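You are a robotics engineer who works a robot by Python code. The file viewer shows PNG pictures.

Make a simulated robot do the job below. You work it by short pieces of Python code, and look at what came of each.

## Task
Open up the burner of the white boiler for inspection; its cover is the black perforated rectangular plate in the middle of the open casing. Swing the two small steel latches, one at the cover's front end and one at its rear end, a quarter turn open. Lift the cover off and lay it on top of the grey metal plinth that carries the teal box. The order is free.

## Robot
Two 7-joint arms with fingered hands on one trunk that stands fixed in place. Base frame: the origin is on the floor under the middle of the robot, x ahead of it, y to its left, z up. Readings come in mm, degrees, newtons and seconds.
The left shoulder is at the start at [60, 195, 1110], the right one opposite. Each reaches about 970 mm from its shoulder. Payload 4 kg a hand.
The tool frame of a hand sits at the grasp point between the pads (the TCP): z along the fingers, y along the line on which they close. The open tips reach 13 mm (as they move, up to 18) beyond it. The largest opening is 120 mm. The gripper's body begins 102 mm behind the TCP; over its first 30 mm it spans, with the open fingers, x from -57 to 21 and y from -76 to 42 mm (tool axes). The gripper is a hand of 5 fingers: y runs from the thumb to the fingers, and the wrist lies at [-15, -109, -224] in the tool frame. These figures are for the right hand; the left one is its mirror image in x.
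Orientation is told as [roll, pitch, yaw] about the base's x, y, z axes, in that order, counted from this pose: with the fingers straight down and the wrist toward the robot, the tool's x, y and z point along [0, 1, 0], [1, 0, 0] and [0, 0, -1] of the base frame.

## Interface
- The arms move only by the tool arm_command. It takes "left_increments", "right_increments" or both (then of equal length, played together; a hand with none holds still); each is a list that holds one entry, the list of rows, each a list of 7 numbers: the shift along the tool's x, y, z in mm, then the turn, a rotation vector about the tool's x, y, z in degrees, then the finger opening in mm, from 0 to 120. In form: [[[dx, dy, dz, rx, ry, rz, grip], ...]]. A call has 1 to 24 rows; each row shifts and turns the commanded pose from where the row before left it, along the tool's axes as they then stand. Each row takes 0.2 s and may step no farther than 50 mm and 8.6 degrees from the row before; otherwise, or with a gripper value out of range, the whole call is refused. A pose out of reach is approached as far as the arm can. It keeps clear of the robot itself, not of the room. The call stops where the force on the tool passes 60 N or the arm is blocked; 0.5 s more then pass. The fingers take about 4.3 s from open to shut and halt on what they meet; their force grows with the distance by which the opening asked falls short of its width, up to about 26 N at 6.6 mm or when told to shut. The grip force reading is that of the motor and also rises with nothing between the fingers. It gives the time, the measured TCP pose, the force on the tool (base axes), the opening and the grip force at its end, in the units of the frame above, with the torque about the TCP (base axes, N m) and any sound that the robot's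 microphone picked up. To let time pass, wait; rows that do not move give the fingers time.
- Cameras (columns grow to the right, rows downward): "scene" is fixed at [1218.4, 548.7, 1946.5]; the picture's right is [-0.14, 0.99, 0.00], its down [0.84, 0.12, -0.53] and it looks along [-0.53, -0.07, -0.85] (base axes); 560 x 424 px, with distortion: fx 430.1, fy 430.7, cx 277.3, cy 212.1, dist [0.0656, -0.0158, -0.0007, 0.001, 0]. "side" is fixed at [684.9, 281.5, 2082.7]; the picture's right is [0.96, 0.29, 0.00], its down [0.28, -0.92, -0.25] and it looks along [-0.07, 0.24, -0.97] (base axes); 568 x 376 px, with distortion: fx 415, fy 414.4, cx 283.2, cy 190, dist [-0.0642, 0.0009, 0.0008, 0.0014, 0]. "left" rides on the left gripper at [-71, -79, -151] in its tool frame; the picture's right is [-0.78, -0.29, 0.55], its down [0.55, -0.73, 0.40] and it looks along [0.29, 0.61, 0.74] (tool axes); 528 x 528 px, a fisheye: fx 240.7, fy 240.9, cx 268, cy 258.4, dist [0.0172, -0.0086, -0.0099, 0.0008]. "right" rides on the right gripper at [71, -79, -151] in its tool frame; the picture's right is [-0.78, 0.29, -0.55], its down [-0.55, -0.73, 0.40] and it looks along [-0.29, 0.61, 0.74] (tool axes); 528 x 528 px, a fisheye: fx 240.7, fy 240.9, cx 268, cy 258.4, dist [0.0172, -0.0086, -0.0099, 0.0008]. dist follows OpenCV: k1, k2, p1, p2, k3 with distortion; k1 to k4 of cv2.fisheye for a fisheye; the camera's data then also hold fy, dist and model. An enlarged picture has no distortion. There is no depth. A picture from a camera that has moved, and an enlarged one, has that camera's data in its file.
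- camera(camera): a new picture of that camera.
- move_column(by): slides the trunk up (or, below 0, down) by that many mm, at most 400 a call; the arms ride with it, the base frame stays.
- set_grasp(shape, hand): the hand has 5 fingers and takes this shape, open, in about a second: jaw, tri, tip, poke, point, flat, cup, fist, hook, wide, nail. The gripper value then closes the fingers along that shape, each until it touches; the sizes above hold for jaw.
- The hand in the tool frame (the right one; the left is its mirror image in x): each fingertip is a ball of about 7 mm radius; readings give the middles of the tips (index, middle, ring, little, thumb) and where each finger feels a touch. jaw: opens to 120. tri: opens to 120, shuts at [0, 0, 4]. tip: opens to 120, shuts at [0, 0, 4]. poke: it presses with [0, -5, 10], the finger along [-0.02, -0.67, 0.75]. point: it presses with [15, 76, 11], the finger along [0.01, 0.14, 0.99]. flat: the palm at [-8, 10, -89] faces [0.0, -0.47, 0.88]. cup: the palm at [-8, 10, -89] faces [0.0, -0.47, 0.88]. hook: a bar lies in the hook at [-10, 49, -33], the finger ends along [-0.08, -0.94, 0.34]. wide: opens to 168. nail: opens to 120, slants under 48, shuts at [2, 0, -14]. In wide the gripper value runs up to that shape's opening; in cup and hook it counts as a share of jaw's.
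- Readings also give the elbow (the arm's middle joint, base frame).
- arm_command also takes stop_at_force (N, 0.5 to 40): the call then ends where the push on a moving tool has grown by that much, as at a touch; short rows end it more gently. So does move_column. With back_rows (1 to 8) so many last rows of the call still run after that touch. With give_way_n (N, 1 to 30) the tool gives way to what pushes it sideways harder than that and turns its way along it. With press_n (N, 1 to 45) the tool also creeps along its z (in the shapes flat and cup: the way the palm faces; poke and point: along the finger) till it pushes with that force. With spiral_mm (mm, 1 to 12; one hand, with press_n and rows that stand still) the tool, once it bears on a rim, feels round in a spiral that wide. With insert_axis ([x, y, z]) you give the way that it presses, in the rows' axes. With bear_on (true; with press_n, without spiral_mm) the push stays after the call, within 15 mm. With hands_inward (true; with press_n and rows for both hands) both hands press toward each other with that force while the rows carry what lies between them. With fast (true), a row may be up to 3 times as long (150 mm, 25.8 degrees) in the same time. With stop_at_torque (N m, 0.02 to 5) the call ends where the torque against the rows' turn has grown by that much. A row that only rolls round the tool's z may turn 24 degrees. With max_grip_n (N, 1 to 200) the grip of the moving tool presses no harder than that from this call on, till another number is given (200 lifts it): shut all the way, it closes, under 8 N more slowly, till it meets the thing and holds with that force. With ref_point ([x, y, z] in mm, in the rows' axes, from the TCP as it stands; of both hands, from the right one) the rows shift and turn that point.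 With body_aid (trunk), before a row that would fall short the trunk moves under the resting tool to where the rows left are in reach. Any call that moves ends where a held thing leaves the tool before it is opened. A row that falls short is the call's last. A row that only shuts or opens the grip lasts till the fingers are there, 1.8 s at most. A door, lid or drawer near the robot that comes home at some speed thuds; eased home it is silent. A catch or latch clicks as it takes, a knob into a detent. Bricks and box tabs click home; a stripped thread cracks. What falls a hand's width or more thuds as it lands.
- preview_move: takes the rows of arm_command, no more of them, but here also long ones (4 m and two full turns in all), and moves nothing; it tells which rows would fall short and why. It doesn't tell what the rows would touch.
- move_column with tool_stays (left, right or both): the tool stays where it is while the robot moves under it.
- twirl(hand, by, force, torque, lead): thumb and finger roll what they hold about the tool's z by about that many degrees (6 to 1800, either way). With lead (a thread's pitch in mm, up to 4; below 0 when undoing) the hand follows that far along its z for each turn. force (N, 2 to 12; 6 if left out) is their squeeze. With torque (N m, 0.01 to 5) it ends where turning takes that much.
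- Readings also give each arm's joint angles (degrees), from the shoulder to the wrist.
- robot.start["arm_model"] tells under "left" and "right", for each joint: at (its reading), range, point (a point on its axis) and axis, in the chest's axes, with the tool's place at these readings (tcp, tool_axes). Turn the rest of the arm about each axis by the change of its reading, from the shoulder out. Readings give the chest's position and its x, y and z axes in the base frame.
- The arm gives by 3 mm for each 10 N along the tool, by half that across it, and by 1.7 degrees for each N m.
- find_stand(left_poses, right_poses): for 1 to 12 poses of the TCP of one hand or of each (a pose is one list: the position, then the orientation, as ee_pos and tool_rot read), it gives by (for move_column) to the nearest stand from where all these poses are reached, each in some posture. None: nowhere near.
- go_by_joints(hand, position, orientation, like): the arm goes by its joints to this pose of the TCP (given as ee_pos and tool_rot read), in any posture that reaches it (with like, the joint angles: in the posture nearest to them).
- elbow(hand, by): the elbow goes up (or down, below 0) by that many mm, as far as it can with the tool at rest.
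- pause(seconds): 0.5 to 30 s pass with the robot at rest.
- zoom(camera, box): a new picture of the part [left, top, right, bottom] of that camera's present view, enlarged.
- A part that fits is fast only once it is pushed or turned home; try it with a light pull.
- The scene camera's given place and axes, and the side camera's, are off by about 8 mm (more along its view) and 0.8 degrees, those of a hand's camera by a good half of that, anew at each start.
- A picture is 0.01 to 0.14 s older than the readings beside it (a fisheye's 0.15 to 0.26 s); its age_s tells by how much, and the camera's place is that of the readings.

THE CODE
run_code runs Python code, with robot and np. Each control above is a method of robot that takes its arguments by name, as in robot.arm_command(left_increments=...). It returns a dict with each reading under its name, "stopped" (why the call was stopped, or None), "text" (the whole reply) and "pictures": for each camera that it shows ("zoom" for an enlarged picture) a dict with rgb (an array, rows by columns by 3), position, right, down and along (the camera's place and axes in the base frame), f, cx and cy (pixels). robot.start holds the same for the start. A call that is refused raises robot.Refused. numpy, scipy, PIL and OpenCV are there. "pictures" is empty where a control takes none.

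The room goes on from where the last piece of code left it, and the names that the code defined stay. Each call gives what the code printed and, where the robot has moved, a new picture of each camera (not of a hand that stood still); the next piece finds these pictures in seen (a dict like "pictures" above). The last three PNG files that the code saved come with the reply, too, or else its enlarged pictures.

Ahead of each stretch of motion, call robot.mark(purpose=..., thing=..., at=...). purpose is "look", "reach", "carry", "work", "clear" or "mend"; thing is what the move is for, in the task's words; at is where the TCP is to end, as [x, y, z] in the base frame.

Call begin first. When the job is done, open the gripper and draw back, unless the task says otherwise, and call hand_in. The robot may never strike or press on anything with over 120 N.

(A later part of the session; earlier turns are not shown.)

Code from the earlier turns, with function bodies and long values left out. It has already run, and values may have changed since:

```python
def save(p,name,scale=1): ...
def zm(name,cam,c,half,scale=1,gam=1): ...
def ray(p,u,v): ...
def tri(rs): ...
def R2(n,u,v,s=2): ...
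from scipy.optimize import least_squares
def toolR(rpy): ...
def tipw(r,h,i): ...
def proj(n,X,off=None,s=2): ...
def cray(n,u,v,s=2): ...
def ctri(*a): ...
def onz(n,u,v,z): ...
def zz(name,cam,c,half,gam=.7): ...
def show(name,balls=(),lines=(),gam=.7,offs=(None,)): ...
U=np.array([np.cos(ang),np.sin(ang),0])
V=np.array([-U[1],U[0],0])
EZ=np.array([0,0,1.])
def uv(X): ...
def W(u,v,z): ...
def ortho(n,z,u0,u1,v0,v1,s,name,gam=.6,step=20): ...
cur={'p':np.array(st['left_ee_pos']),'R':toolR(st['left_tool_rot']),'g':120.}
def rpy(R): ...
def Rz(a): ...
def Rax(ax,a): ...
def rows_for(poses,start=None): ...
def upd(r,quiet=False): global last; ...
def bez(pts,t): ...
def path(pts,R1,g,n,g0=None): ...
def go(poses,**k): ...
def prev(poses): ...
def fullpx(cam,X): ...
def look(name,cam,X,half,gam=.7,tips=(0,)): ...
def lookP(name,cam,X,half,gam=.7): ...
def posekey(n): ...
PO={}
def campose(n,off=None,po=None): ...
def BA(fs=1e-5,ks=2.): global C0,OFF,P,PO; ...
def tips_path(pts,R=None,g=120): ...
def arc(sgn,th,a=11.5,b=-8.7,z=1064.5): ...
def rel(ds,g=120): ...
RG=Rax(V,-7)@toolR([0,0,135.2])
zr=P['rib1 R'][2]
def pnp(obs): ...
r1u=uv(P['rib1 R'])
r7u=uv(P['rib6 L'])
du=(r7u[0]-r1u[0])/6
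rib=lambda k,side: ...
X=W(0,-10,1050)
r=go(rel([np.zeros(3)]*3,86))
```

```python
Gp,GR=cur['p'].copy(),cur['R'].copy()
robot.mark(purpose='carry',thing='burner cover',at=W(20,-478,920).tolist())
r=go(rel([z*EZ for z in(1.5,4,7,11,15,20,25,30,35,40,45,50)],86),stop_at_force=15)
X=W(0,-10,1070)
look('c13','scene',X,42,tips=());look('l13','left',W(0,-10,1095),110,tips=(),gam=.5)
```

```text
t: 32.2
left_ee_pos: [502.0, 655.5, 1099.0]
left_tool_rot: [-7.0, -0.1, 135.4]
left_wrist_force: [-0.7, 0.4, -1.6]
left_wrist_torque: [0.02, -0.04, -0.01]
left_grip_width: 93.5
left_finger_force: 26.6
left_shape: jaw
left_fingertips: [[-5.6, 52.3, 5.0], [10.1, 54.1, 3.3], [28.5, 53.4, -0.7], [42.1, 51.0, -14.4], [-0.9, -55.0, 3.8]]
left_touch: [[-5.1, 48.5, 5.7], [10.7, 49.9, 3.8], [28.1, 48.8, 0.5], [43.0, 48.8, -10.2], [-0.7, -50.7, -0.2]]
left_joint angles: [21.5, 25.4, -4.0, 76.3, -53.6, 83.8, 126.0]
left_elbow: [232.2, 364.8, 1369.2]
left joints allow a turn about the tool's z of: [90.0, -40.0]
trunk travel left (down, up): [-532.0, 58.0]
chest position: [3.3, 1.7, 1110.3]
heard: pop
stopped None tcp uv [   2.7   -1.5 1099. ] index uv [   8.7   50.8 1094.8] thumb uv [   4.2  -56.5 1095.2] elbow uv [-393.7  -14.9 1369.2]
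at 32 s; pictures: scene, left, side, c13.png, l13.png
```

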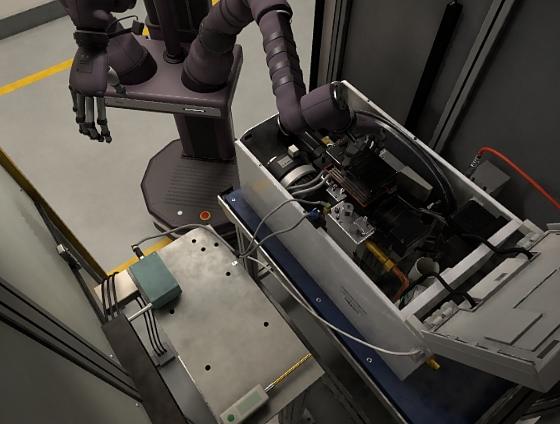

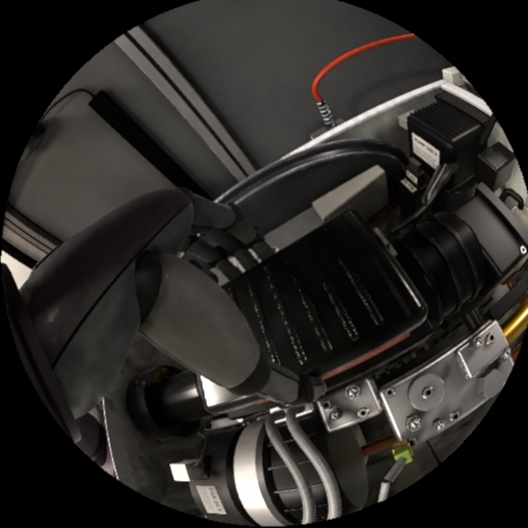

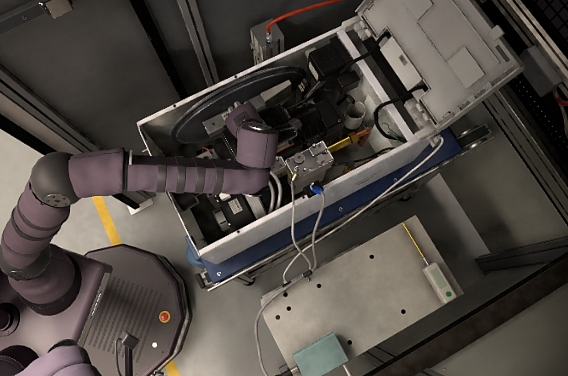

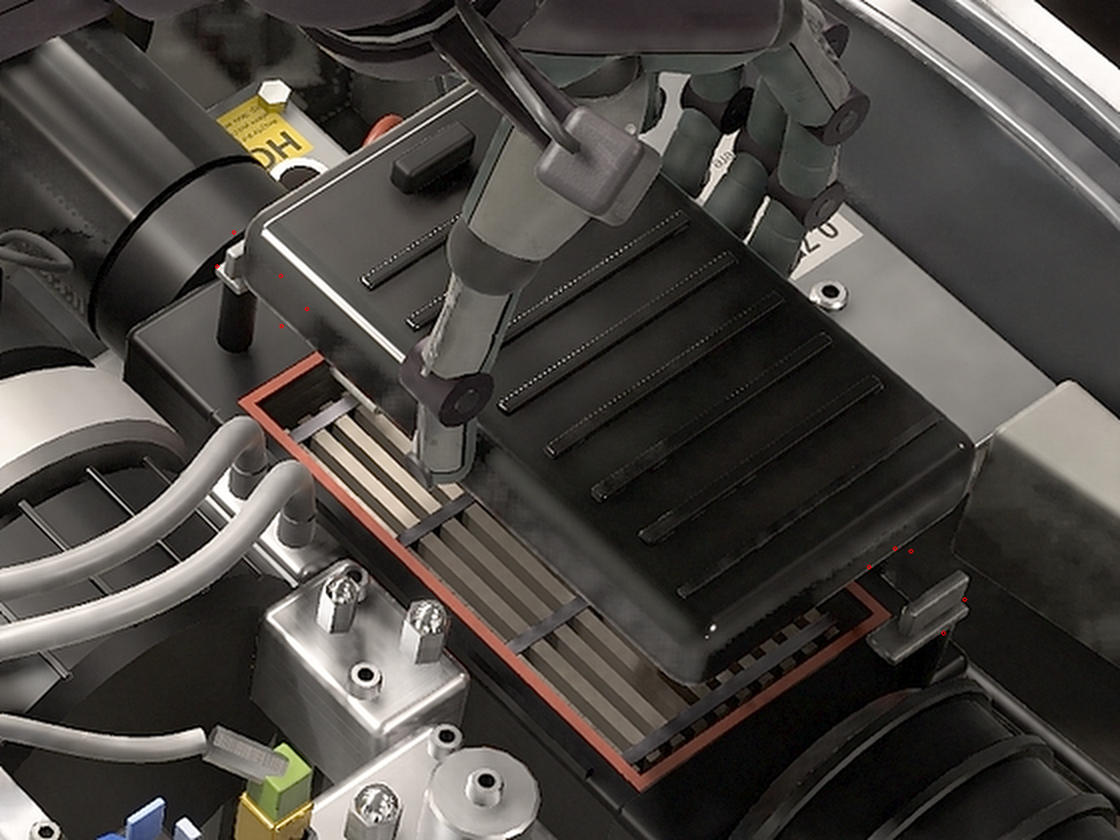

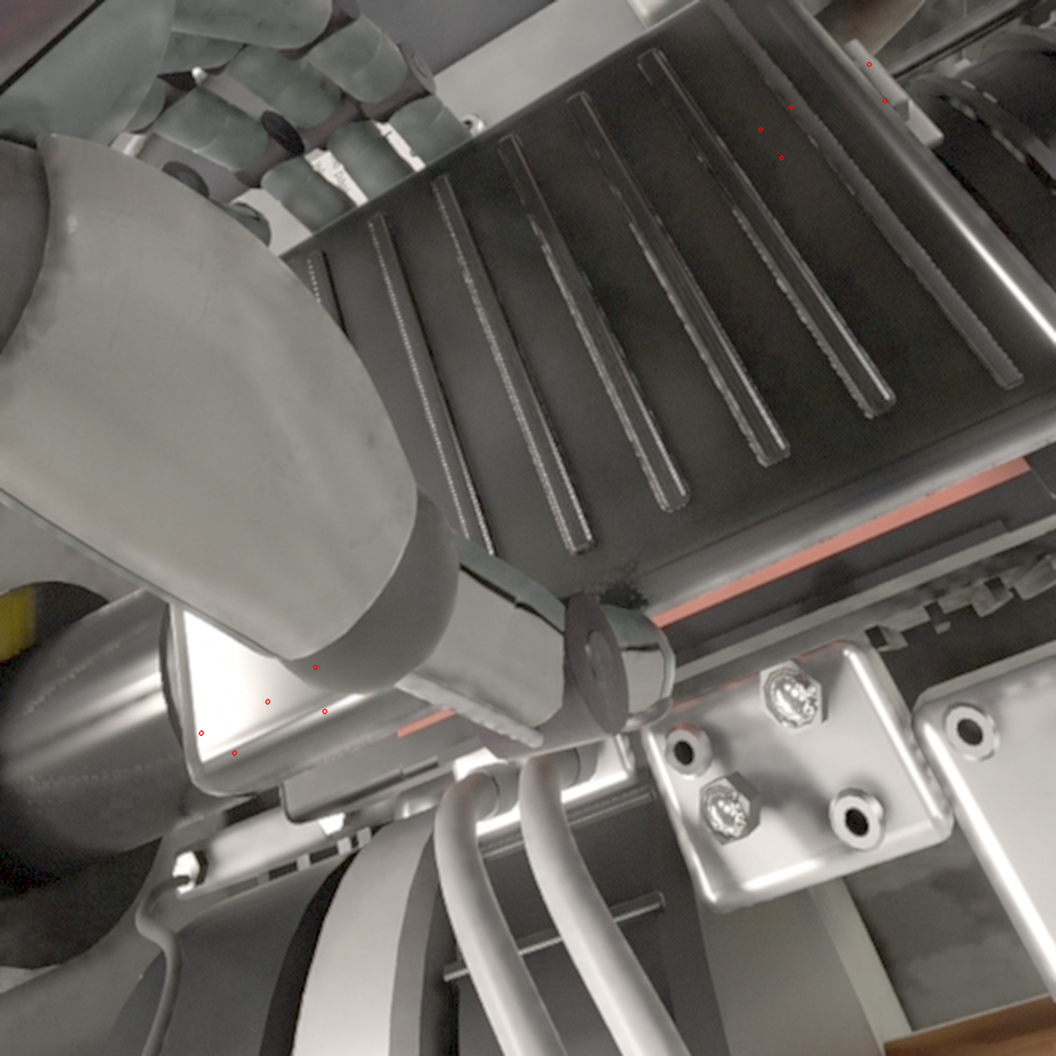

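```python
def poly(p,n=200):
    p=np.array(p,float);t=np.linspace(0,len(p)-1,n);return np.c_[np.interp(t,range(len(p)),p[:,0]),np.interp(t,range(len(p)),p[:,1])]
cab=[([(652,203),(670,250),(650,360),(605,480),(592,570),(606,745)],[(770,305),(725,318),(620,418),(480,468),(380,528),(260,640),(190,662)]),
([(432,125),(445,300),(438,480),(447,580),(500,655),(566,745)],[(858,203),(770,208),(630,183),(540,218),(390,340),(310,480),(255,600),(200,643)])]
obs=[]
for a,b in cab:
    rb=[cray('c8',*q) for q in poly(b)]
    for i,q in enumerate(poly(a,16)):
        ra=cray('s8',*q);c=[tri([ra,x]) for x in rb];j=int(np.argmin([e[0]+.01*abs(k-i*200/16) for k,(X,e) in enumerate(c)]));obs.append(c[j][0])
print(np.array([uv(o) for o in obs[::2]]).round())
obs+=[W(u,-205,1080) for u in range(-270,200,15)]+[W(57,-205,1140),W(-49,-370,950),W(-36,-370,940),W(-45,-385,903)]+[W(-63,v,z) for v in range(-605,-525,10) for z in(905,950)]+[W(u,-529,950) for u in range(-180,-60,10)]+[W(u,-368,945) for u in range(-200,-40,10)]
obs=np.array(obs)
RL=RG.T@toolR([0,0,135.2])  # level frame in tool axes
def clear(p,R):
    q=(obs-p)@(R@RL)-[0,0,9];return np.linalg.norm(np.maximum(np.abs(q)-[87,50,13],0),axis=1).min()
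RD=Rz(36-135.2)@RG;D=W(24,-484,920)
ctrl=[W(0,0,1230),W(-30,-150,1240),W(-40,-400,1270),W(15,-488,1130),D+50*EZ]
ps=path(ctrl,RD,86,24)
rw=np.array(rows_for(ps));print(np.linalg.norm(rw[:,:3],axis=1).round())
for p,R,g in ps+[(D,RD,86)]: print(uv(p).round(),round(clear(p,R)),round(np.linalg.norm(p+R@[15,-109,-224]-[61,195,1110])))
prev(ps);prev(ps[1::2]+[(D-4*EZ,RD,86)])
```

```text
[[  57. -216. 1128.]
 [  55. -227. 1130.]
 [  50. -239. 1114.]
 [  40. -253. 1082.]
 [  22. -269. 1057.]
 [   8. -284. 1037.]
 [  -2. -298. 1017.]
 [ -14. -332.  977.]
 [  18. -146. 1066.]
 [  -2. -187. 1084.]
 [ -20. -222. 1090.]
 [ -37. -251. 1054.]
 [ -44. -270. 1034.]
 [ -45. -287. 1007.]
 [ -41. -306.  989.]
 [ -35. -330.  959.]]
[10. 14. 16. 18. 21. 24. 28. 32. 37. 40. 42. 43. 43. 42. 40. 38. 36. 33.
 31. 29. 26. 22. 18. 13.]
[   2.   -2. 1109.] 96 639
[   2.   -3. 1123.] 98 639
[   1.   -8. 1138.] 99 640
[  -1.  -16. 1154.] 100 640
[  -3.  -29. 1171.] 101 640
[  -6.  -47. 1186.] 87 641
[  -9.  -72. 1199.] 65 642
[ -13. -102. 1210.] 53 645
[ -15. -138. 1218.] 56 648
[ -18. -178. 1222.] 60 654
[ -19. -220. 1222.] 61 661
[ -19. -263. 1218.] 71 669
[ -17. -306. 1209.] 77 677
[ -14. -345. 1195.] 79 686
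[ -10. -380. 1177.] 77 693
[  -5. -411. 1155.] 81 699
[   1. -435. 1130.] 87 702
[   6. -454. 1103.] 92 705
[  11. -467. 1075.] 86 705
[  16. -476. 1048.] 75 704
[  19. -481. 1023.] 57 703
[  22. -483. 1001.] 39 701
[  23. -484.  983.] 27 700
[  24. -484.  970.] 24 698
[  24. -484.  920.] 24 694
every row is in reach
left fingertips at the last pose, as now bent (base frame): [[905.0, 356.0, 968.0], [896.0, 370.0, 967.0], [886.0, 384.0, 969.0], [874.0, 395.0, 982.0], [815.0, 296.0, 968.0]]
every row is in reach
left fingertips at the last pose, as now bent (base frame): [[906.0, 356.0, 914.0], [896.0, 370.0, 913.0], [886.0, 384.0, 915.0], [874.0, 395.0, 928.0], [815.0, 296.0, 914.0]]
at 32 s; pictures: scene, side
```

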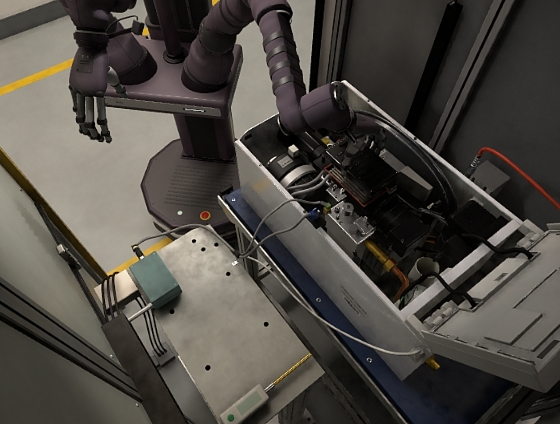

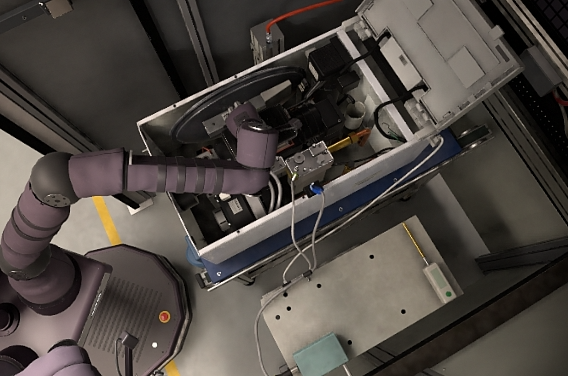

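```python
robot.mark(purpose='carry',thing='burner cover',at=D.tolist())
r=go(ps)
X=W(20,-480,940)
look('c14','scene',X,55,tips=());look('s14','side',X,55,tips=());look('r14','right',X,55,tips=())
```

```text
t: 37.5
left_ee_pos: [858.7, 331.3, 972.4]
left_tool_rot: [-7.1, 0.1, 36.2]
left_wrist_force: [-0.4, -0.6, -1.5]
left_wrist_torque: [-0.03, -0.01, -0.01]
left_grip_width: 94.0
left_finger_force: 26.0
left_shape: jaw
left_fingertips: [[-6.4, 53.3, 5.0], [10.8, 54.3, 5.1], [27.4, 54.0, 0.2], [42.9, 49.7, -14.4], [-0.9, -55.0, 3.8]]
left_touch: [[-6.5, 49.2, 5.3], [11.4, 49.6, 4.9], [26.9, 50.9, 0.1], [42.8, 50.7, -9.6], [-0.6, -50.2, 0.1]]
left_joint angles: [11.1, 59.2, 19.1, 52.3, -69.6, 46.8, 66.3]
left_elbow: [375.6, 292.7, 1230.1]
left joints allow a turn about the tool's z of: [50.0, -20.0]
trunk travel left (down, up): [-532.0, 58.0]
chest position: [2.6, 1.8, 1110.5]
stopped None tcp uv [  24.  -483.1  972.4] index uv [  75.5 -498.3  968.1] thumb uv [ -30.6 -475.8  968.8] elbow uv [-343.8 -167.5 1230.1]
at 38 s; pictures: scene, left, side, c14.png, s14.png, r14.png
```

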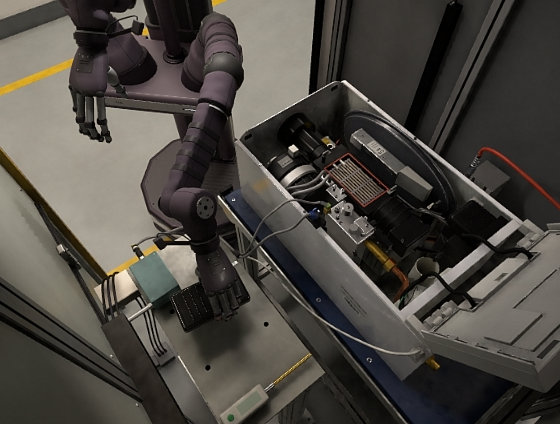

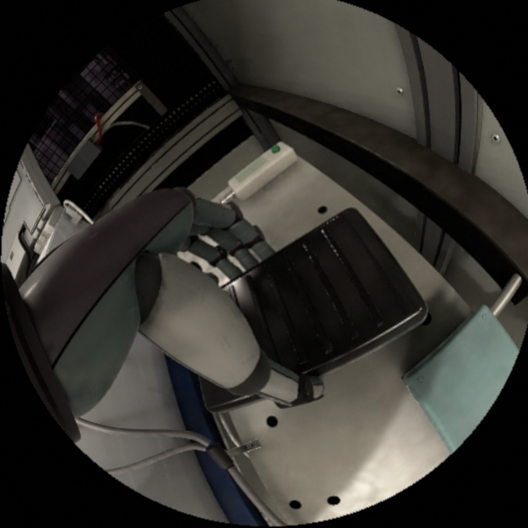

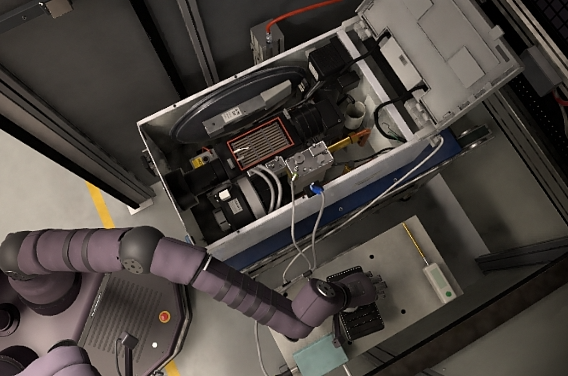

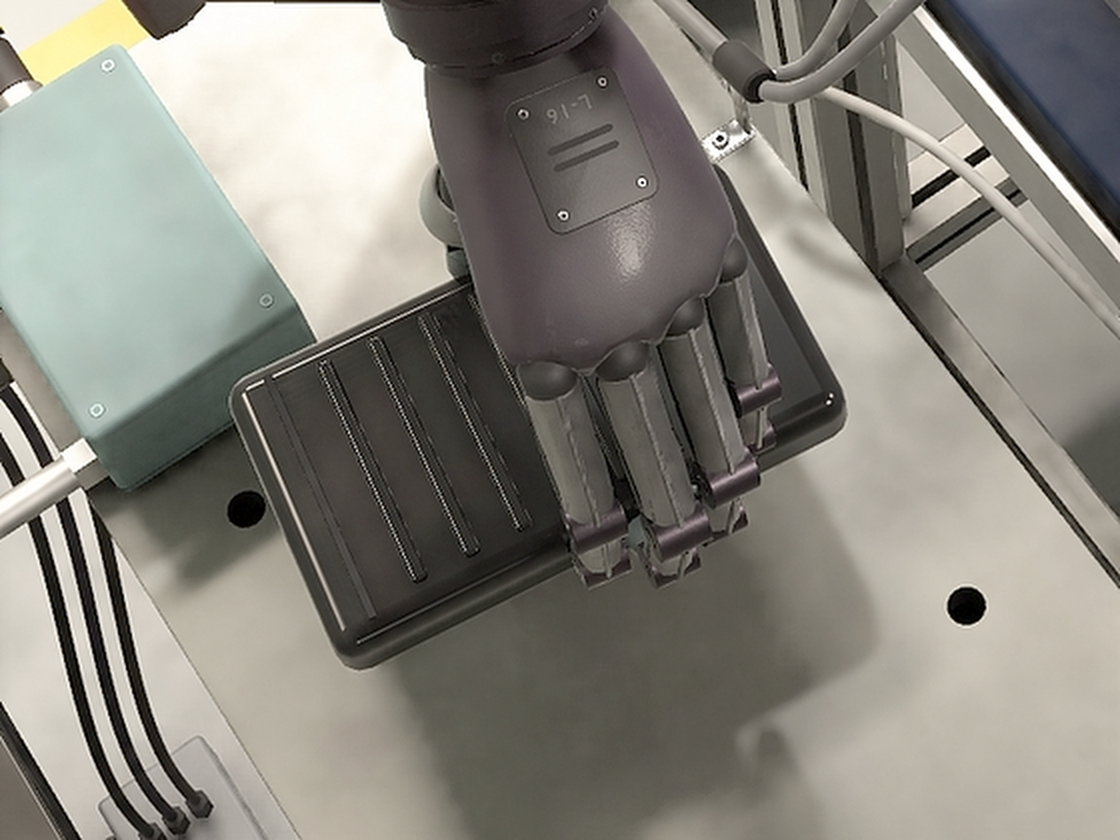

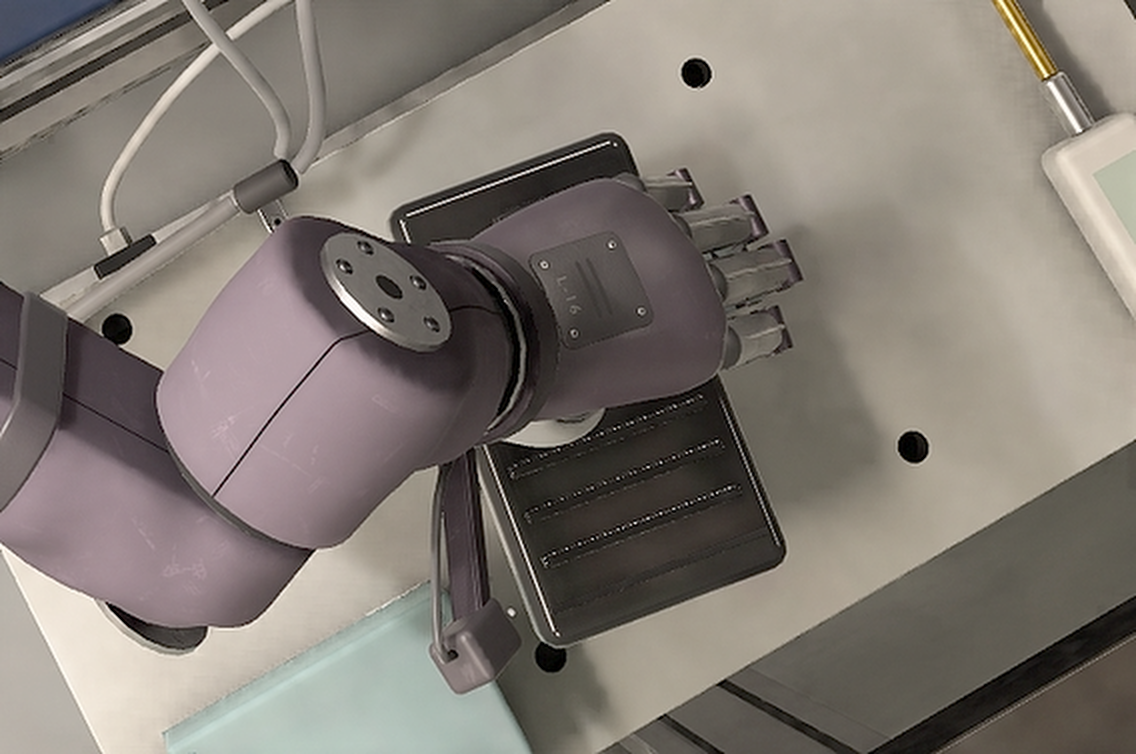

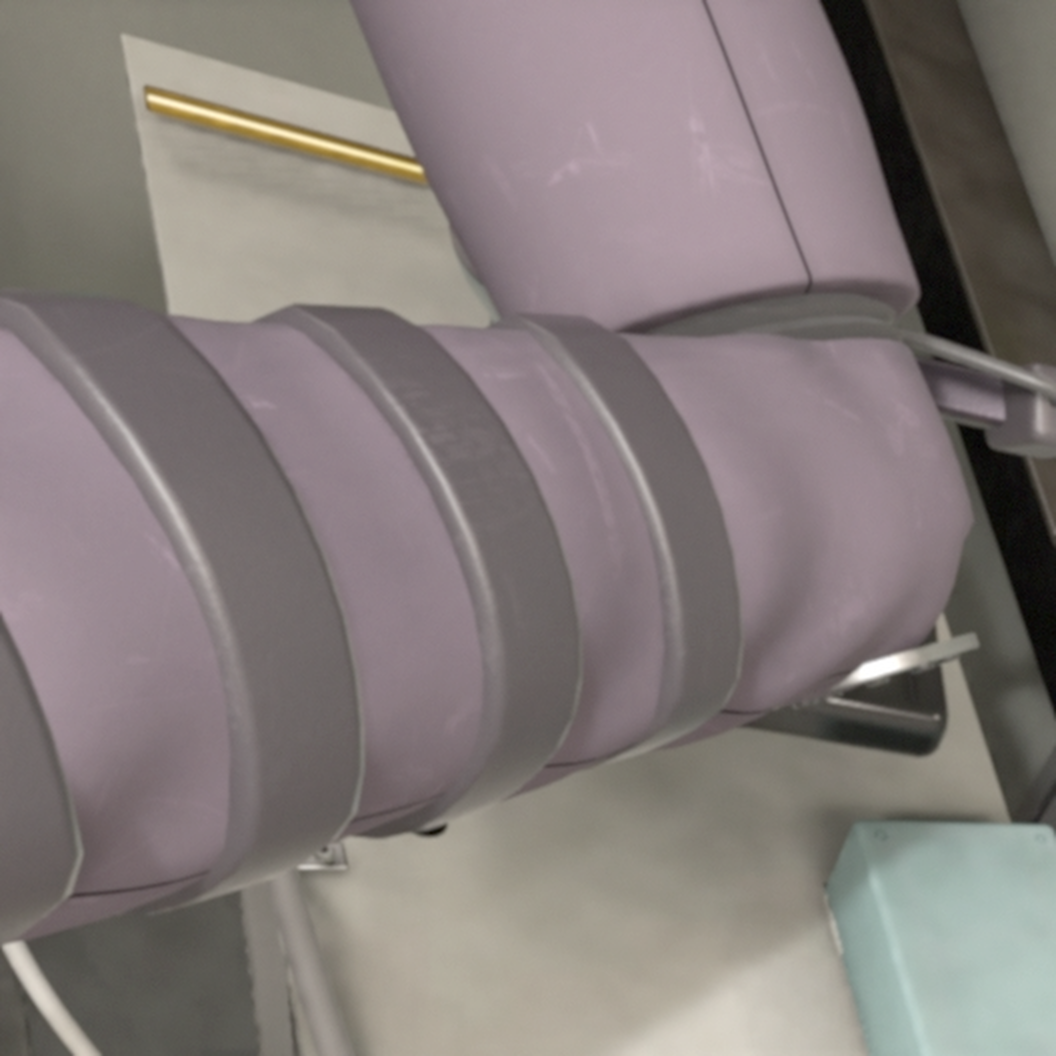

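```python
for a,b in[(('c14',324,363),('s14',545,562)),(('c14',419,577),('s14',737,489)),(('c14',829,400),('s14',616,143))]:
    X,e=ctri(a,b);print(uv(X),e)
dz=list(np.arange(5,41,5))+[43,45.5,47.5,49,50.5,52,53,54,55,56,57,58,59]
r=go(rel([-z*EZ for z in dz],86),stop_at_force=3)
X=W(20,-480,915)
look('c15','scene',X,45,tips=());look('l15','left',X,115,tips=(),gam=.6)
```

```text
[ -27.  -532.8  977.1] [0.4 0.4]
[  49.9 -544.8  977.5] [0.1 0.1]
[  77.1 -413.   971.2] [0.1 0.1]
t: 41.3
left_ee_pos: [859.8, 329.9, 922.2]
left_tool_rot: [-7.0, 0.0, 35.9]
left_wrist_force: [0.1, -0.2, -0.1]
left_wrist_torque: [0.14, 0.04, 0.02]
left_grip_width: 94.1
left_finger_force: 25.8
left_shape: jaw
left_fingertips: [[-6.1, 52.9, 5.6], [10.8, 54.3, 5.1], [27.2, 54.6, -0.3], [41.3, 50.6, -14.7], [-0.1, -55.3, 3.9]]
left_touch: [[-6.4, 49.5, 4.9], [10.9, 49.9, 5.6], [26.6, 50.3, -0.3], [42.1, 50.4, -9.7], [0.0, -50.7, 0.1]]
left_joint angles: [11.6, 61.9, 15.7, 54.5, -71.3, 41.8, 70.1]
left_elbow: [381.4, 295.6, 1215.2]
left joints allow a turn about the tool's z of: [60.0, -20.0]
trunk travel left (down, up): [-532.0, 58.0]
chest position: [2.6, 1.8, 1110.4]
stopped in row 16 (left hand): the force on the tool changed by as much as was asked; the commanded pose now lies on the row's line, as far along as the tool got
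stopped stopped in row 16 (left hand): the force on the tool changed by as much as was asked; the commanded pose now lies on the row's line, as far along as the tool got tcp uv [  23.7 -484.8  922.2] index uv [  74.9 -500.   917.4] thumb uv [ -30.9 -476.5  918.3] elbow uv [-337.7 -169.6 1215.2]
at 41 s; pictures: scene, left, side, c15.png, l15.png
```

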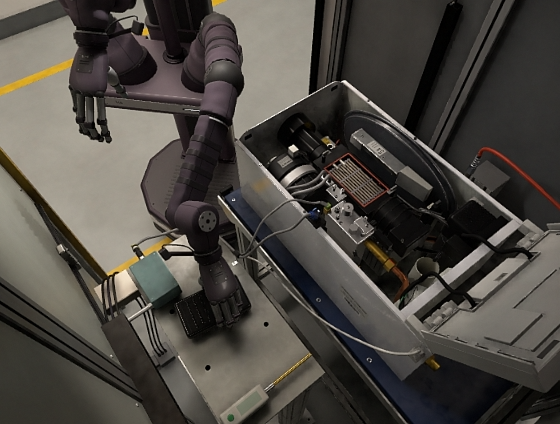

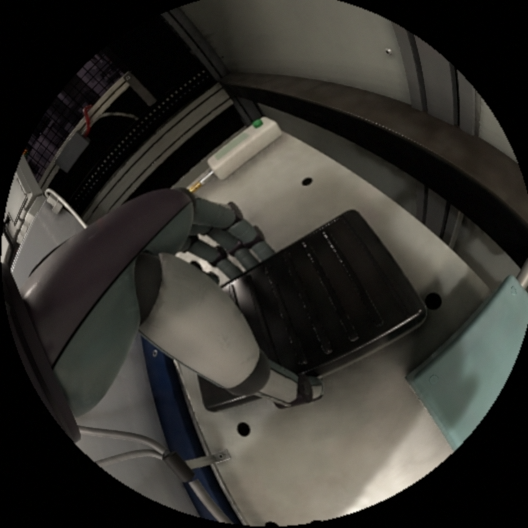

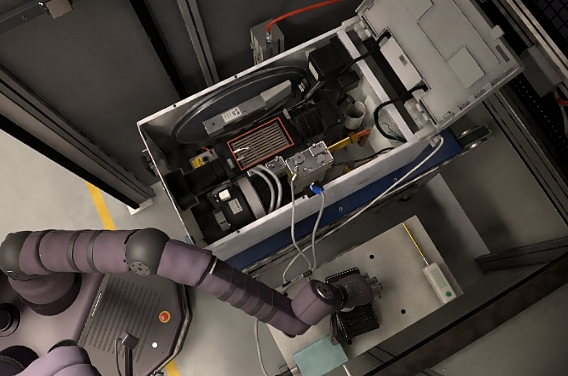

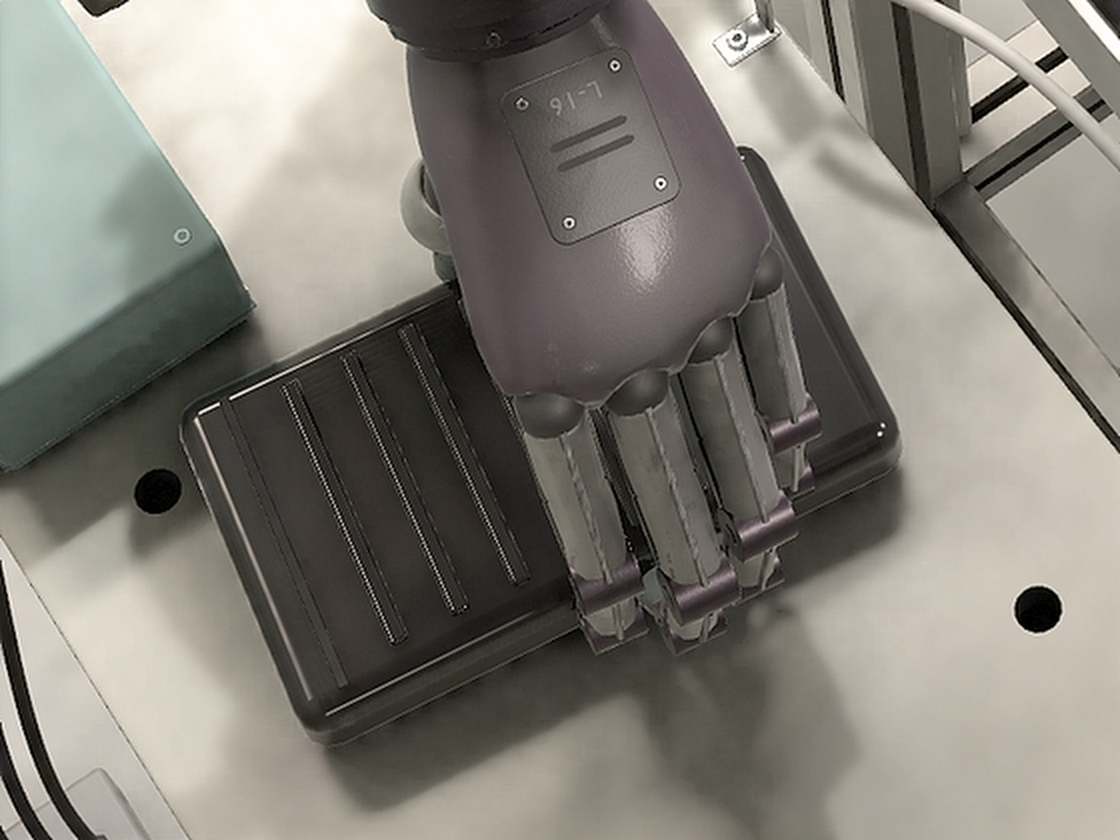

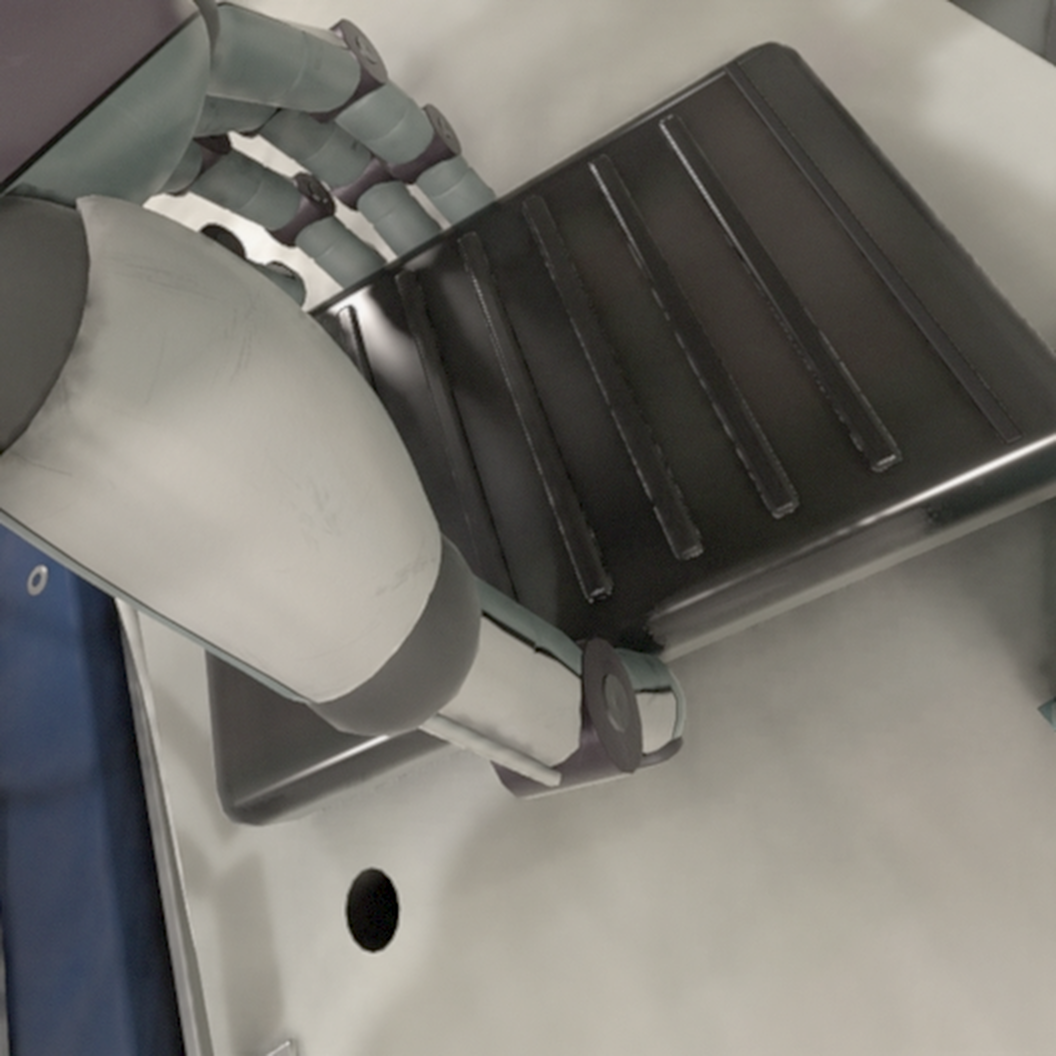

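```python
E=cur['p']+np.array([-45,-5,170.])
robot.mark(purpose='clear',thing='burner cover',at=E.tolist())
r=go(rel([-1*EZ],86)+rel([-1*EZ]*2,120))
if not r['stopped'] and r['left_grip_width']>110:
    r=go(path([cur['p']+110*EZ,E],cur['R'],120,9))
look('c16','scene',X,55,tips=());look('s16','side',X,60,tips=());zz('s17','side',fullpx('side',W(0,0,1050)),42)
```

```text
t: 42.8
left_ee_pos: [858.6, 330.4, 921.0]
left_tool_rot: [-7.0, 0.1, 35.9]
left_wrist_force: [0.8, 0.0, 0.6]
left_mean force: [-0.06, -0.08, 0.27]
left_wrist_torque: [0.04, 0.0, -0.03]
left_grip_width: 119.9
left_finger_force: 0.1
left_shape: jaw
left_fingertips: [[-5.4, 67.2, 5.8], [10.6, 65.7, 5.2], [27.8, 66.8, -0.2], [43.0, 68.5, -18.1], [0.0, -67.5, 1.8]]
left_joint angles: [11.7, 61.7, 15.6, 55.0, -71.4, 41.4, 70.5]
left_elbow: [384.4, 292.4, 1217.9]
left joints allow a turn about the tool's z of: [50.0, -20.0]
trunk travel left (down, up): [-532.0, 58.0]
chest position: [2.6, 1.8, 1110.5]
stopped None tcp uv [  23.3 -483.6  921. ] index uv [  88.6 -500.5  915.8] thumb uv [ -43.4 -472.9  919.3] elbow uv [-337.8 -173.9 1217.9]
t: 45.2
left_ee_pos: [814.1, 325.1, 1092.4]
left_tool_rot: [-7.2, 0.0, 35.9]
left_wrist_force: [0.4, 0.4, -0.9]
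left_wrist_torque: [0.01, -0.01, 0.03]
left_grip_width: 119.9
left_finger_force: 0.0
left_shape: jaw
left_fingertips: [[-5.4, 67.2, 5.8], [10.6, 65.7, 5.2], [27.8, 66.8, -0.2], [43.1, 67.8, -17.2], [0.0, -67.5, 1.8]]
left_joint angles: [9.7, 44.6, 21.3, 61.5, -64.5, 53.6, 63.8]
left_elbow: [329.7, 303.8, 1312.4]
left joints allow a turn about the tool's z of: [70.0, -30.0]
trunk travel left (down, up): [-532.0, 58.0]
chest position: [2.4, 1.8, 1110.9]
stopped None tcp uv [ -11.9 -455.8 1092.4] index uv [  53.5 -472.7 1087.3] thumb uv [ -78.5 -445.1 1090.6] elbow uv [-368.3 -127.1 1312.4]
at 45 s; pictures: scene, left, side, c16.png, s16.png, s17.png
```

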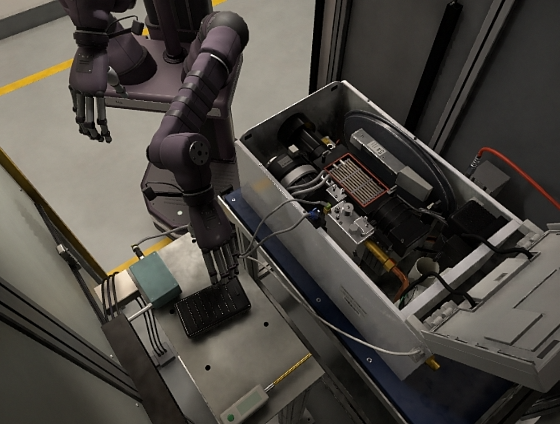

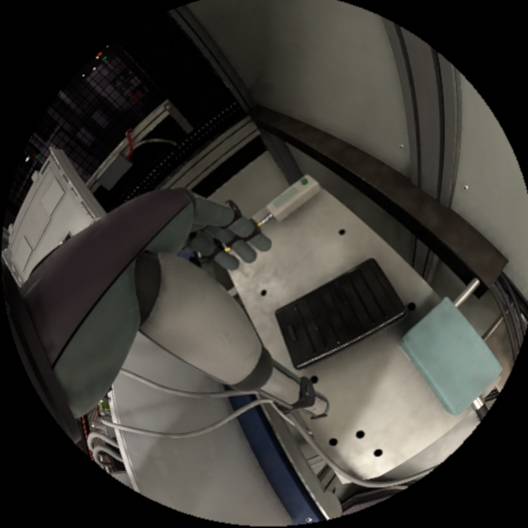

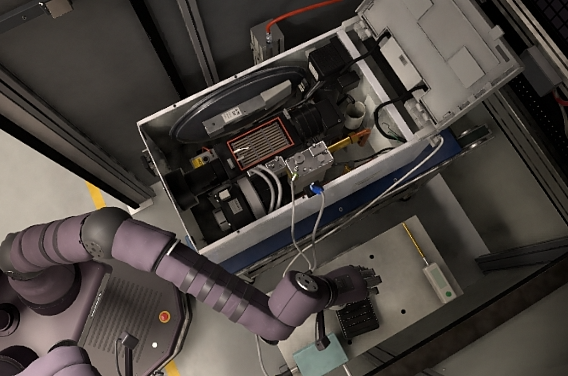

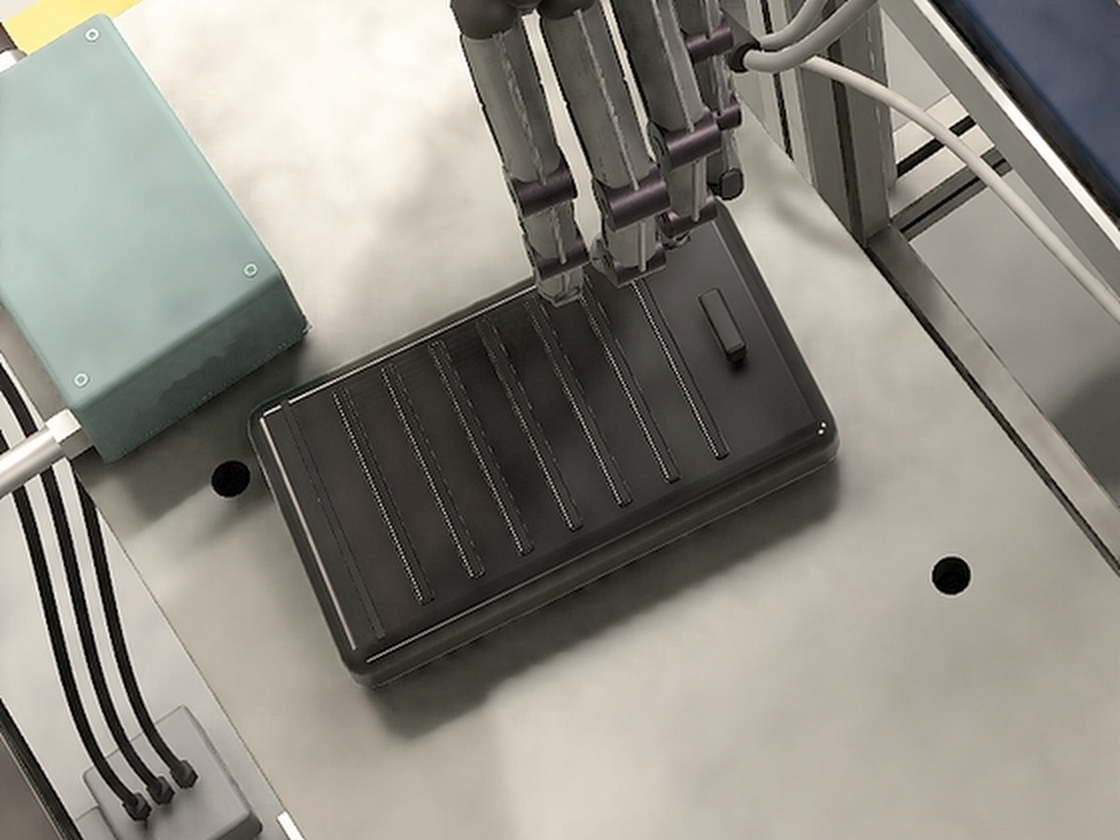

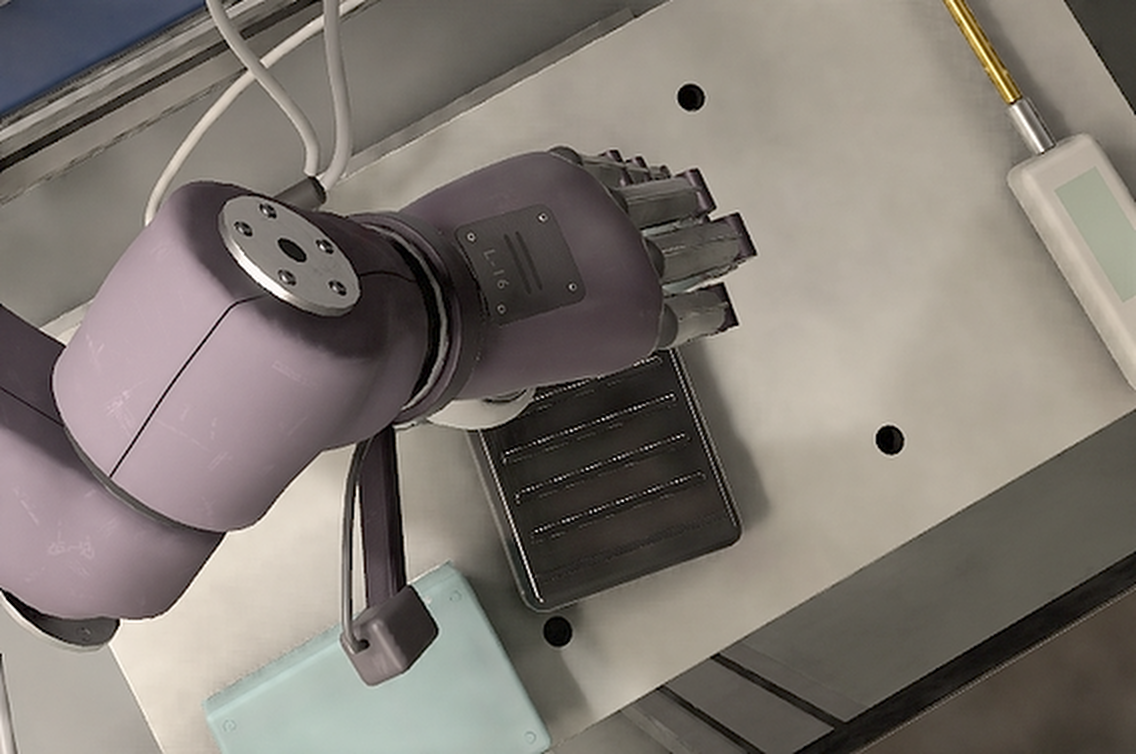

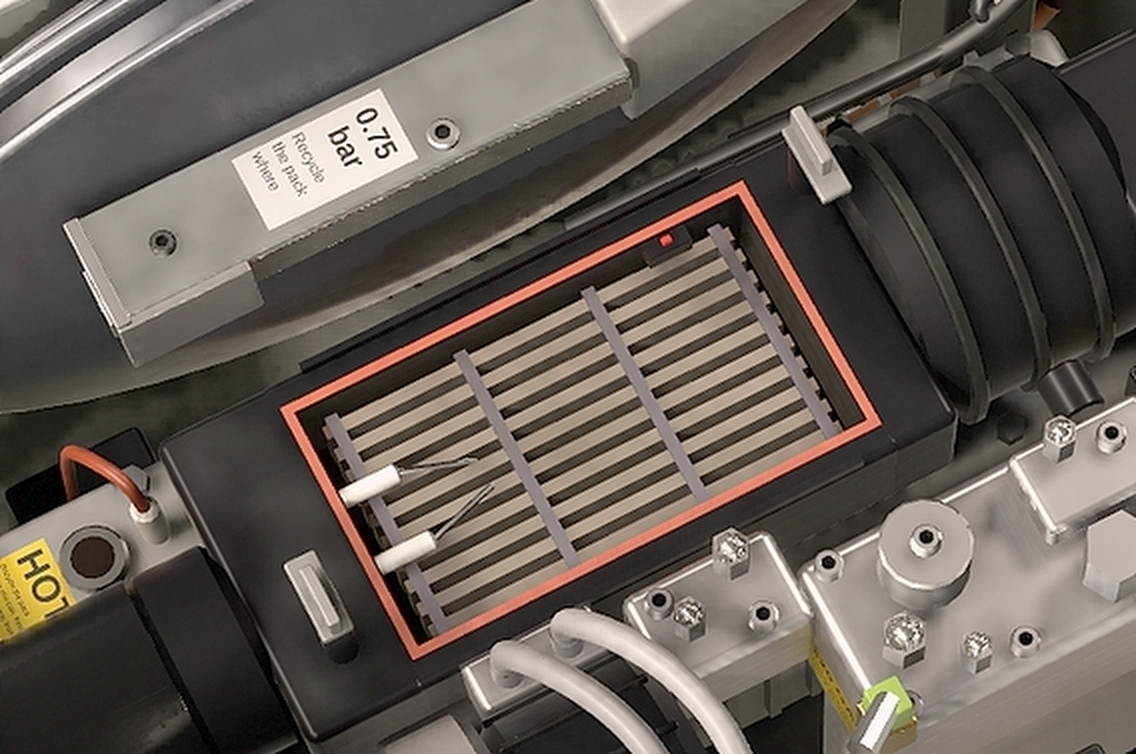

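Request:
hand_in()

```text
Handed in.
```

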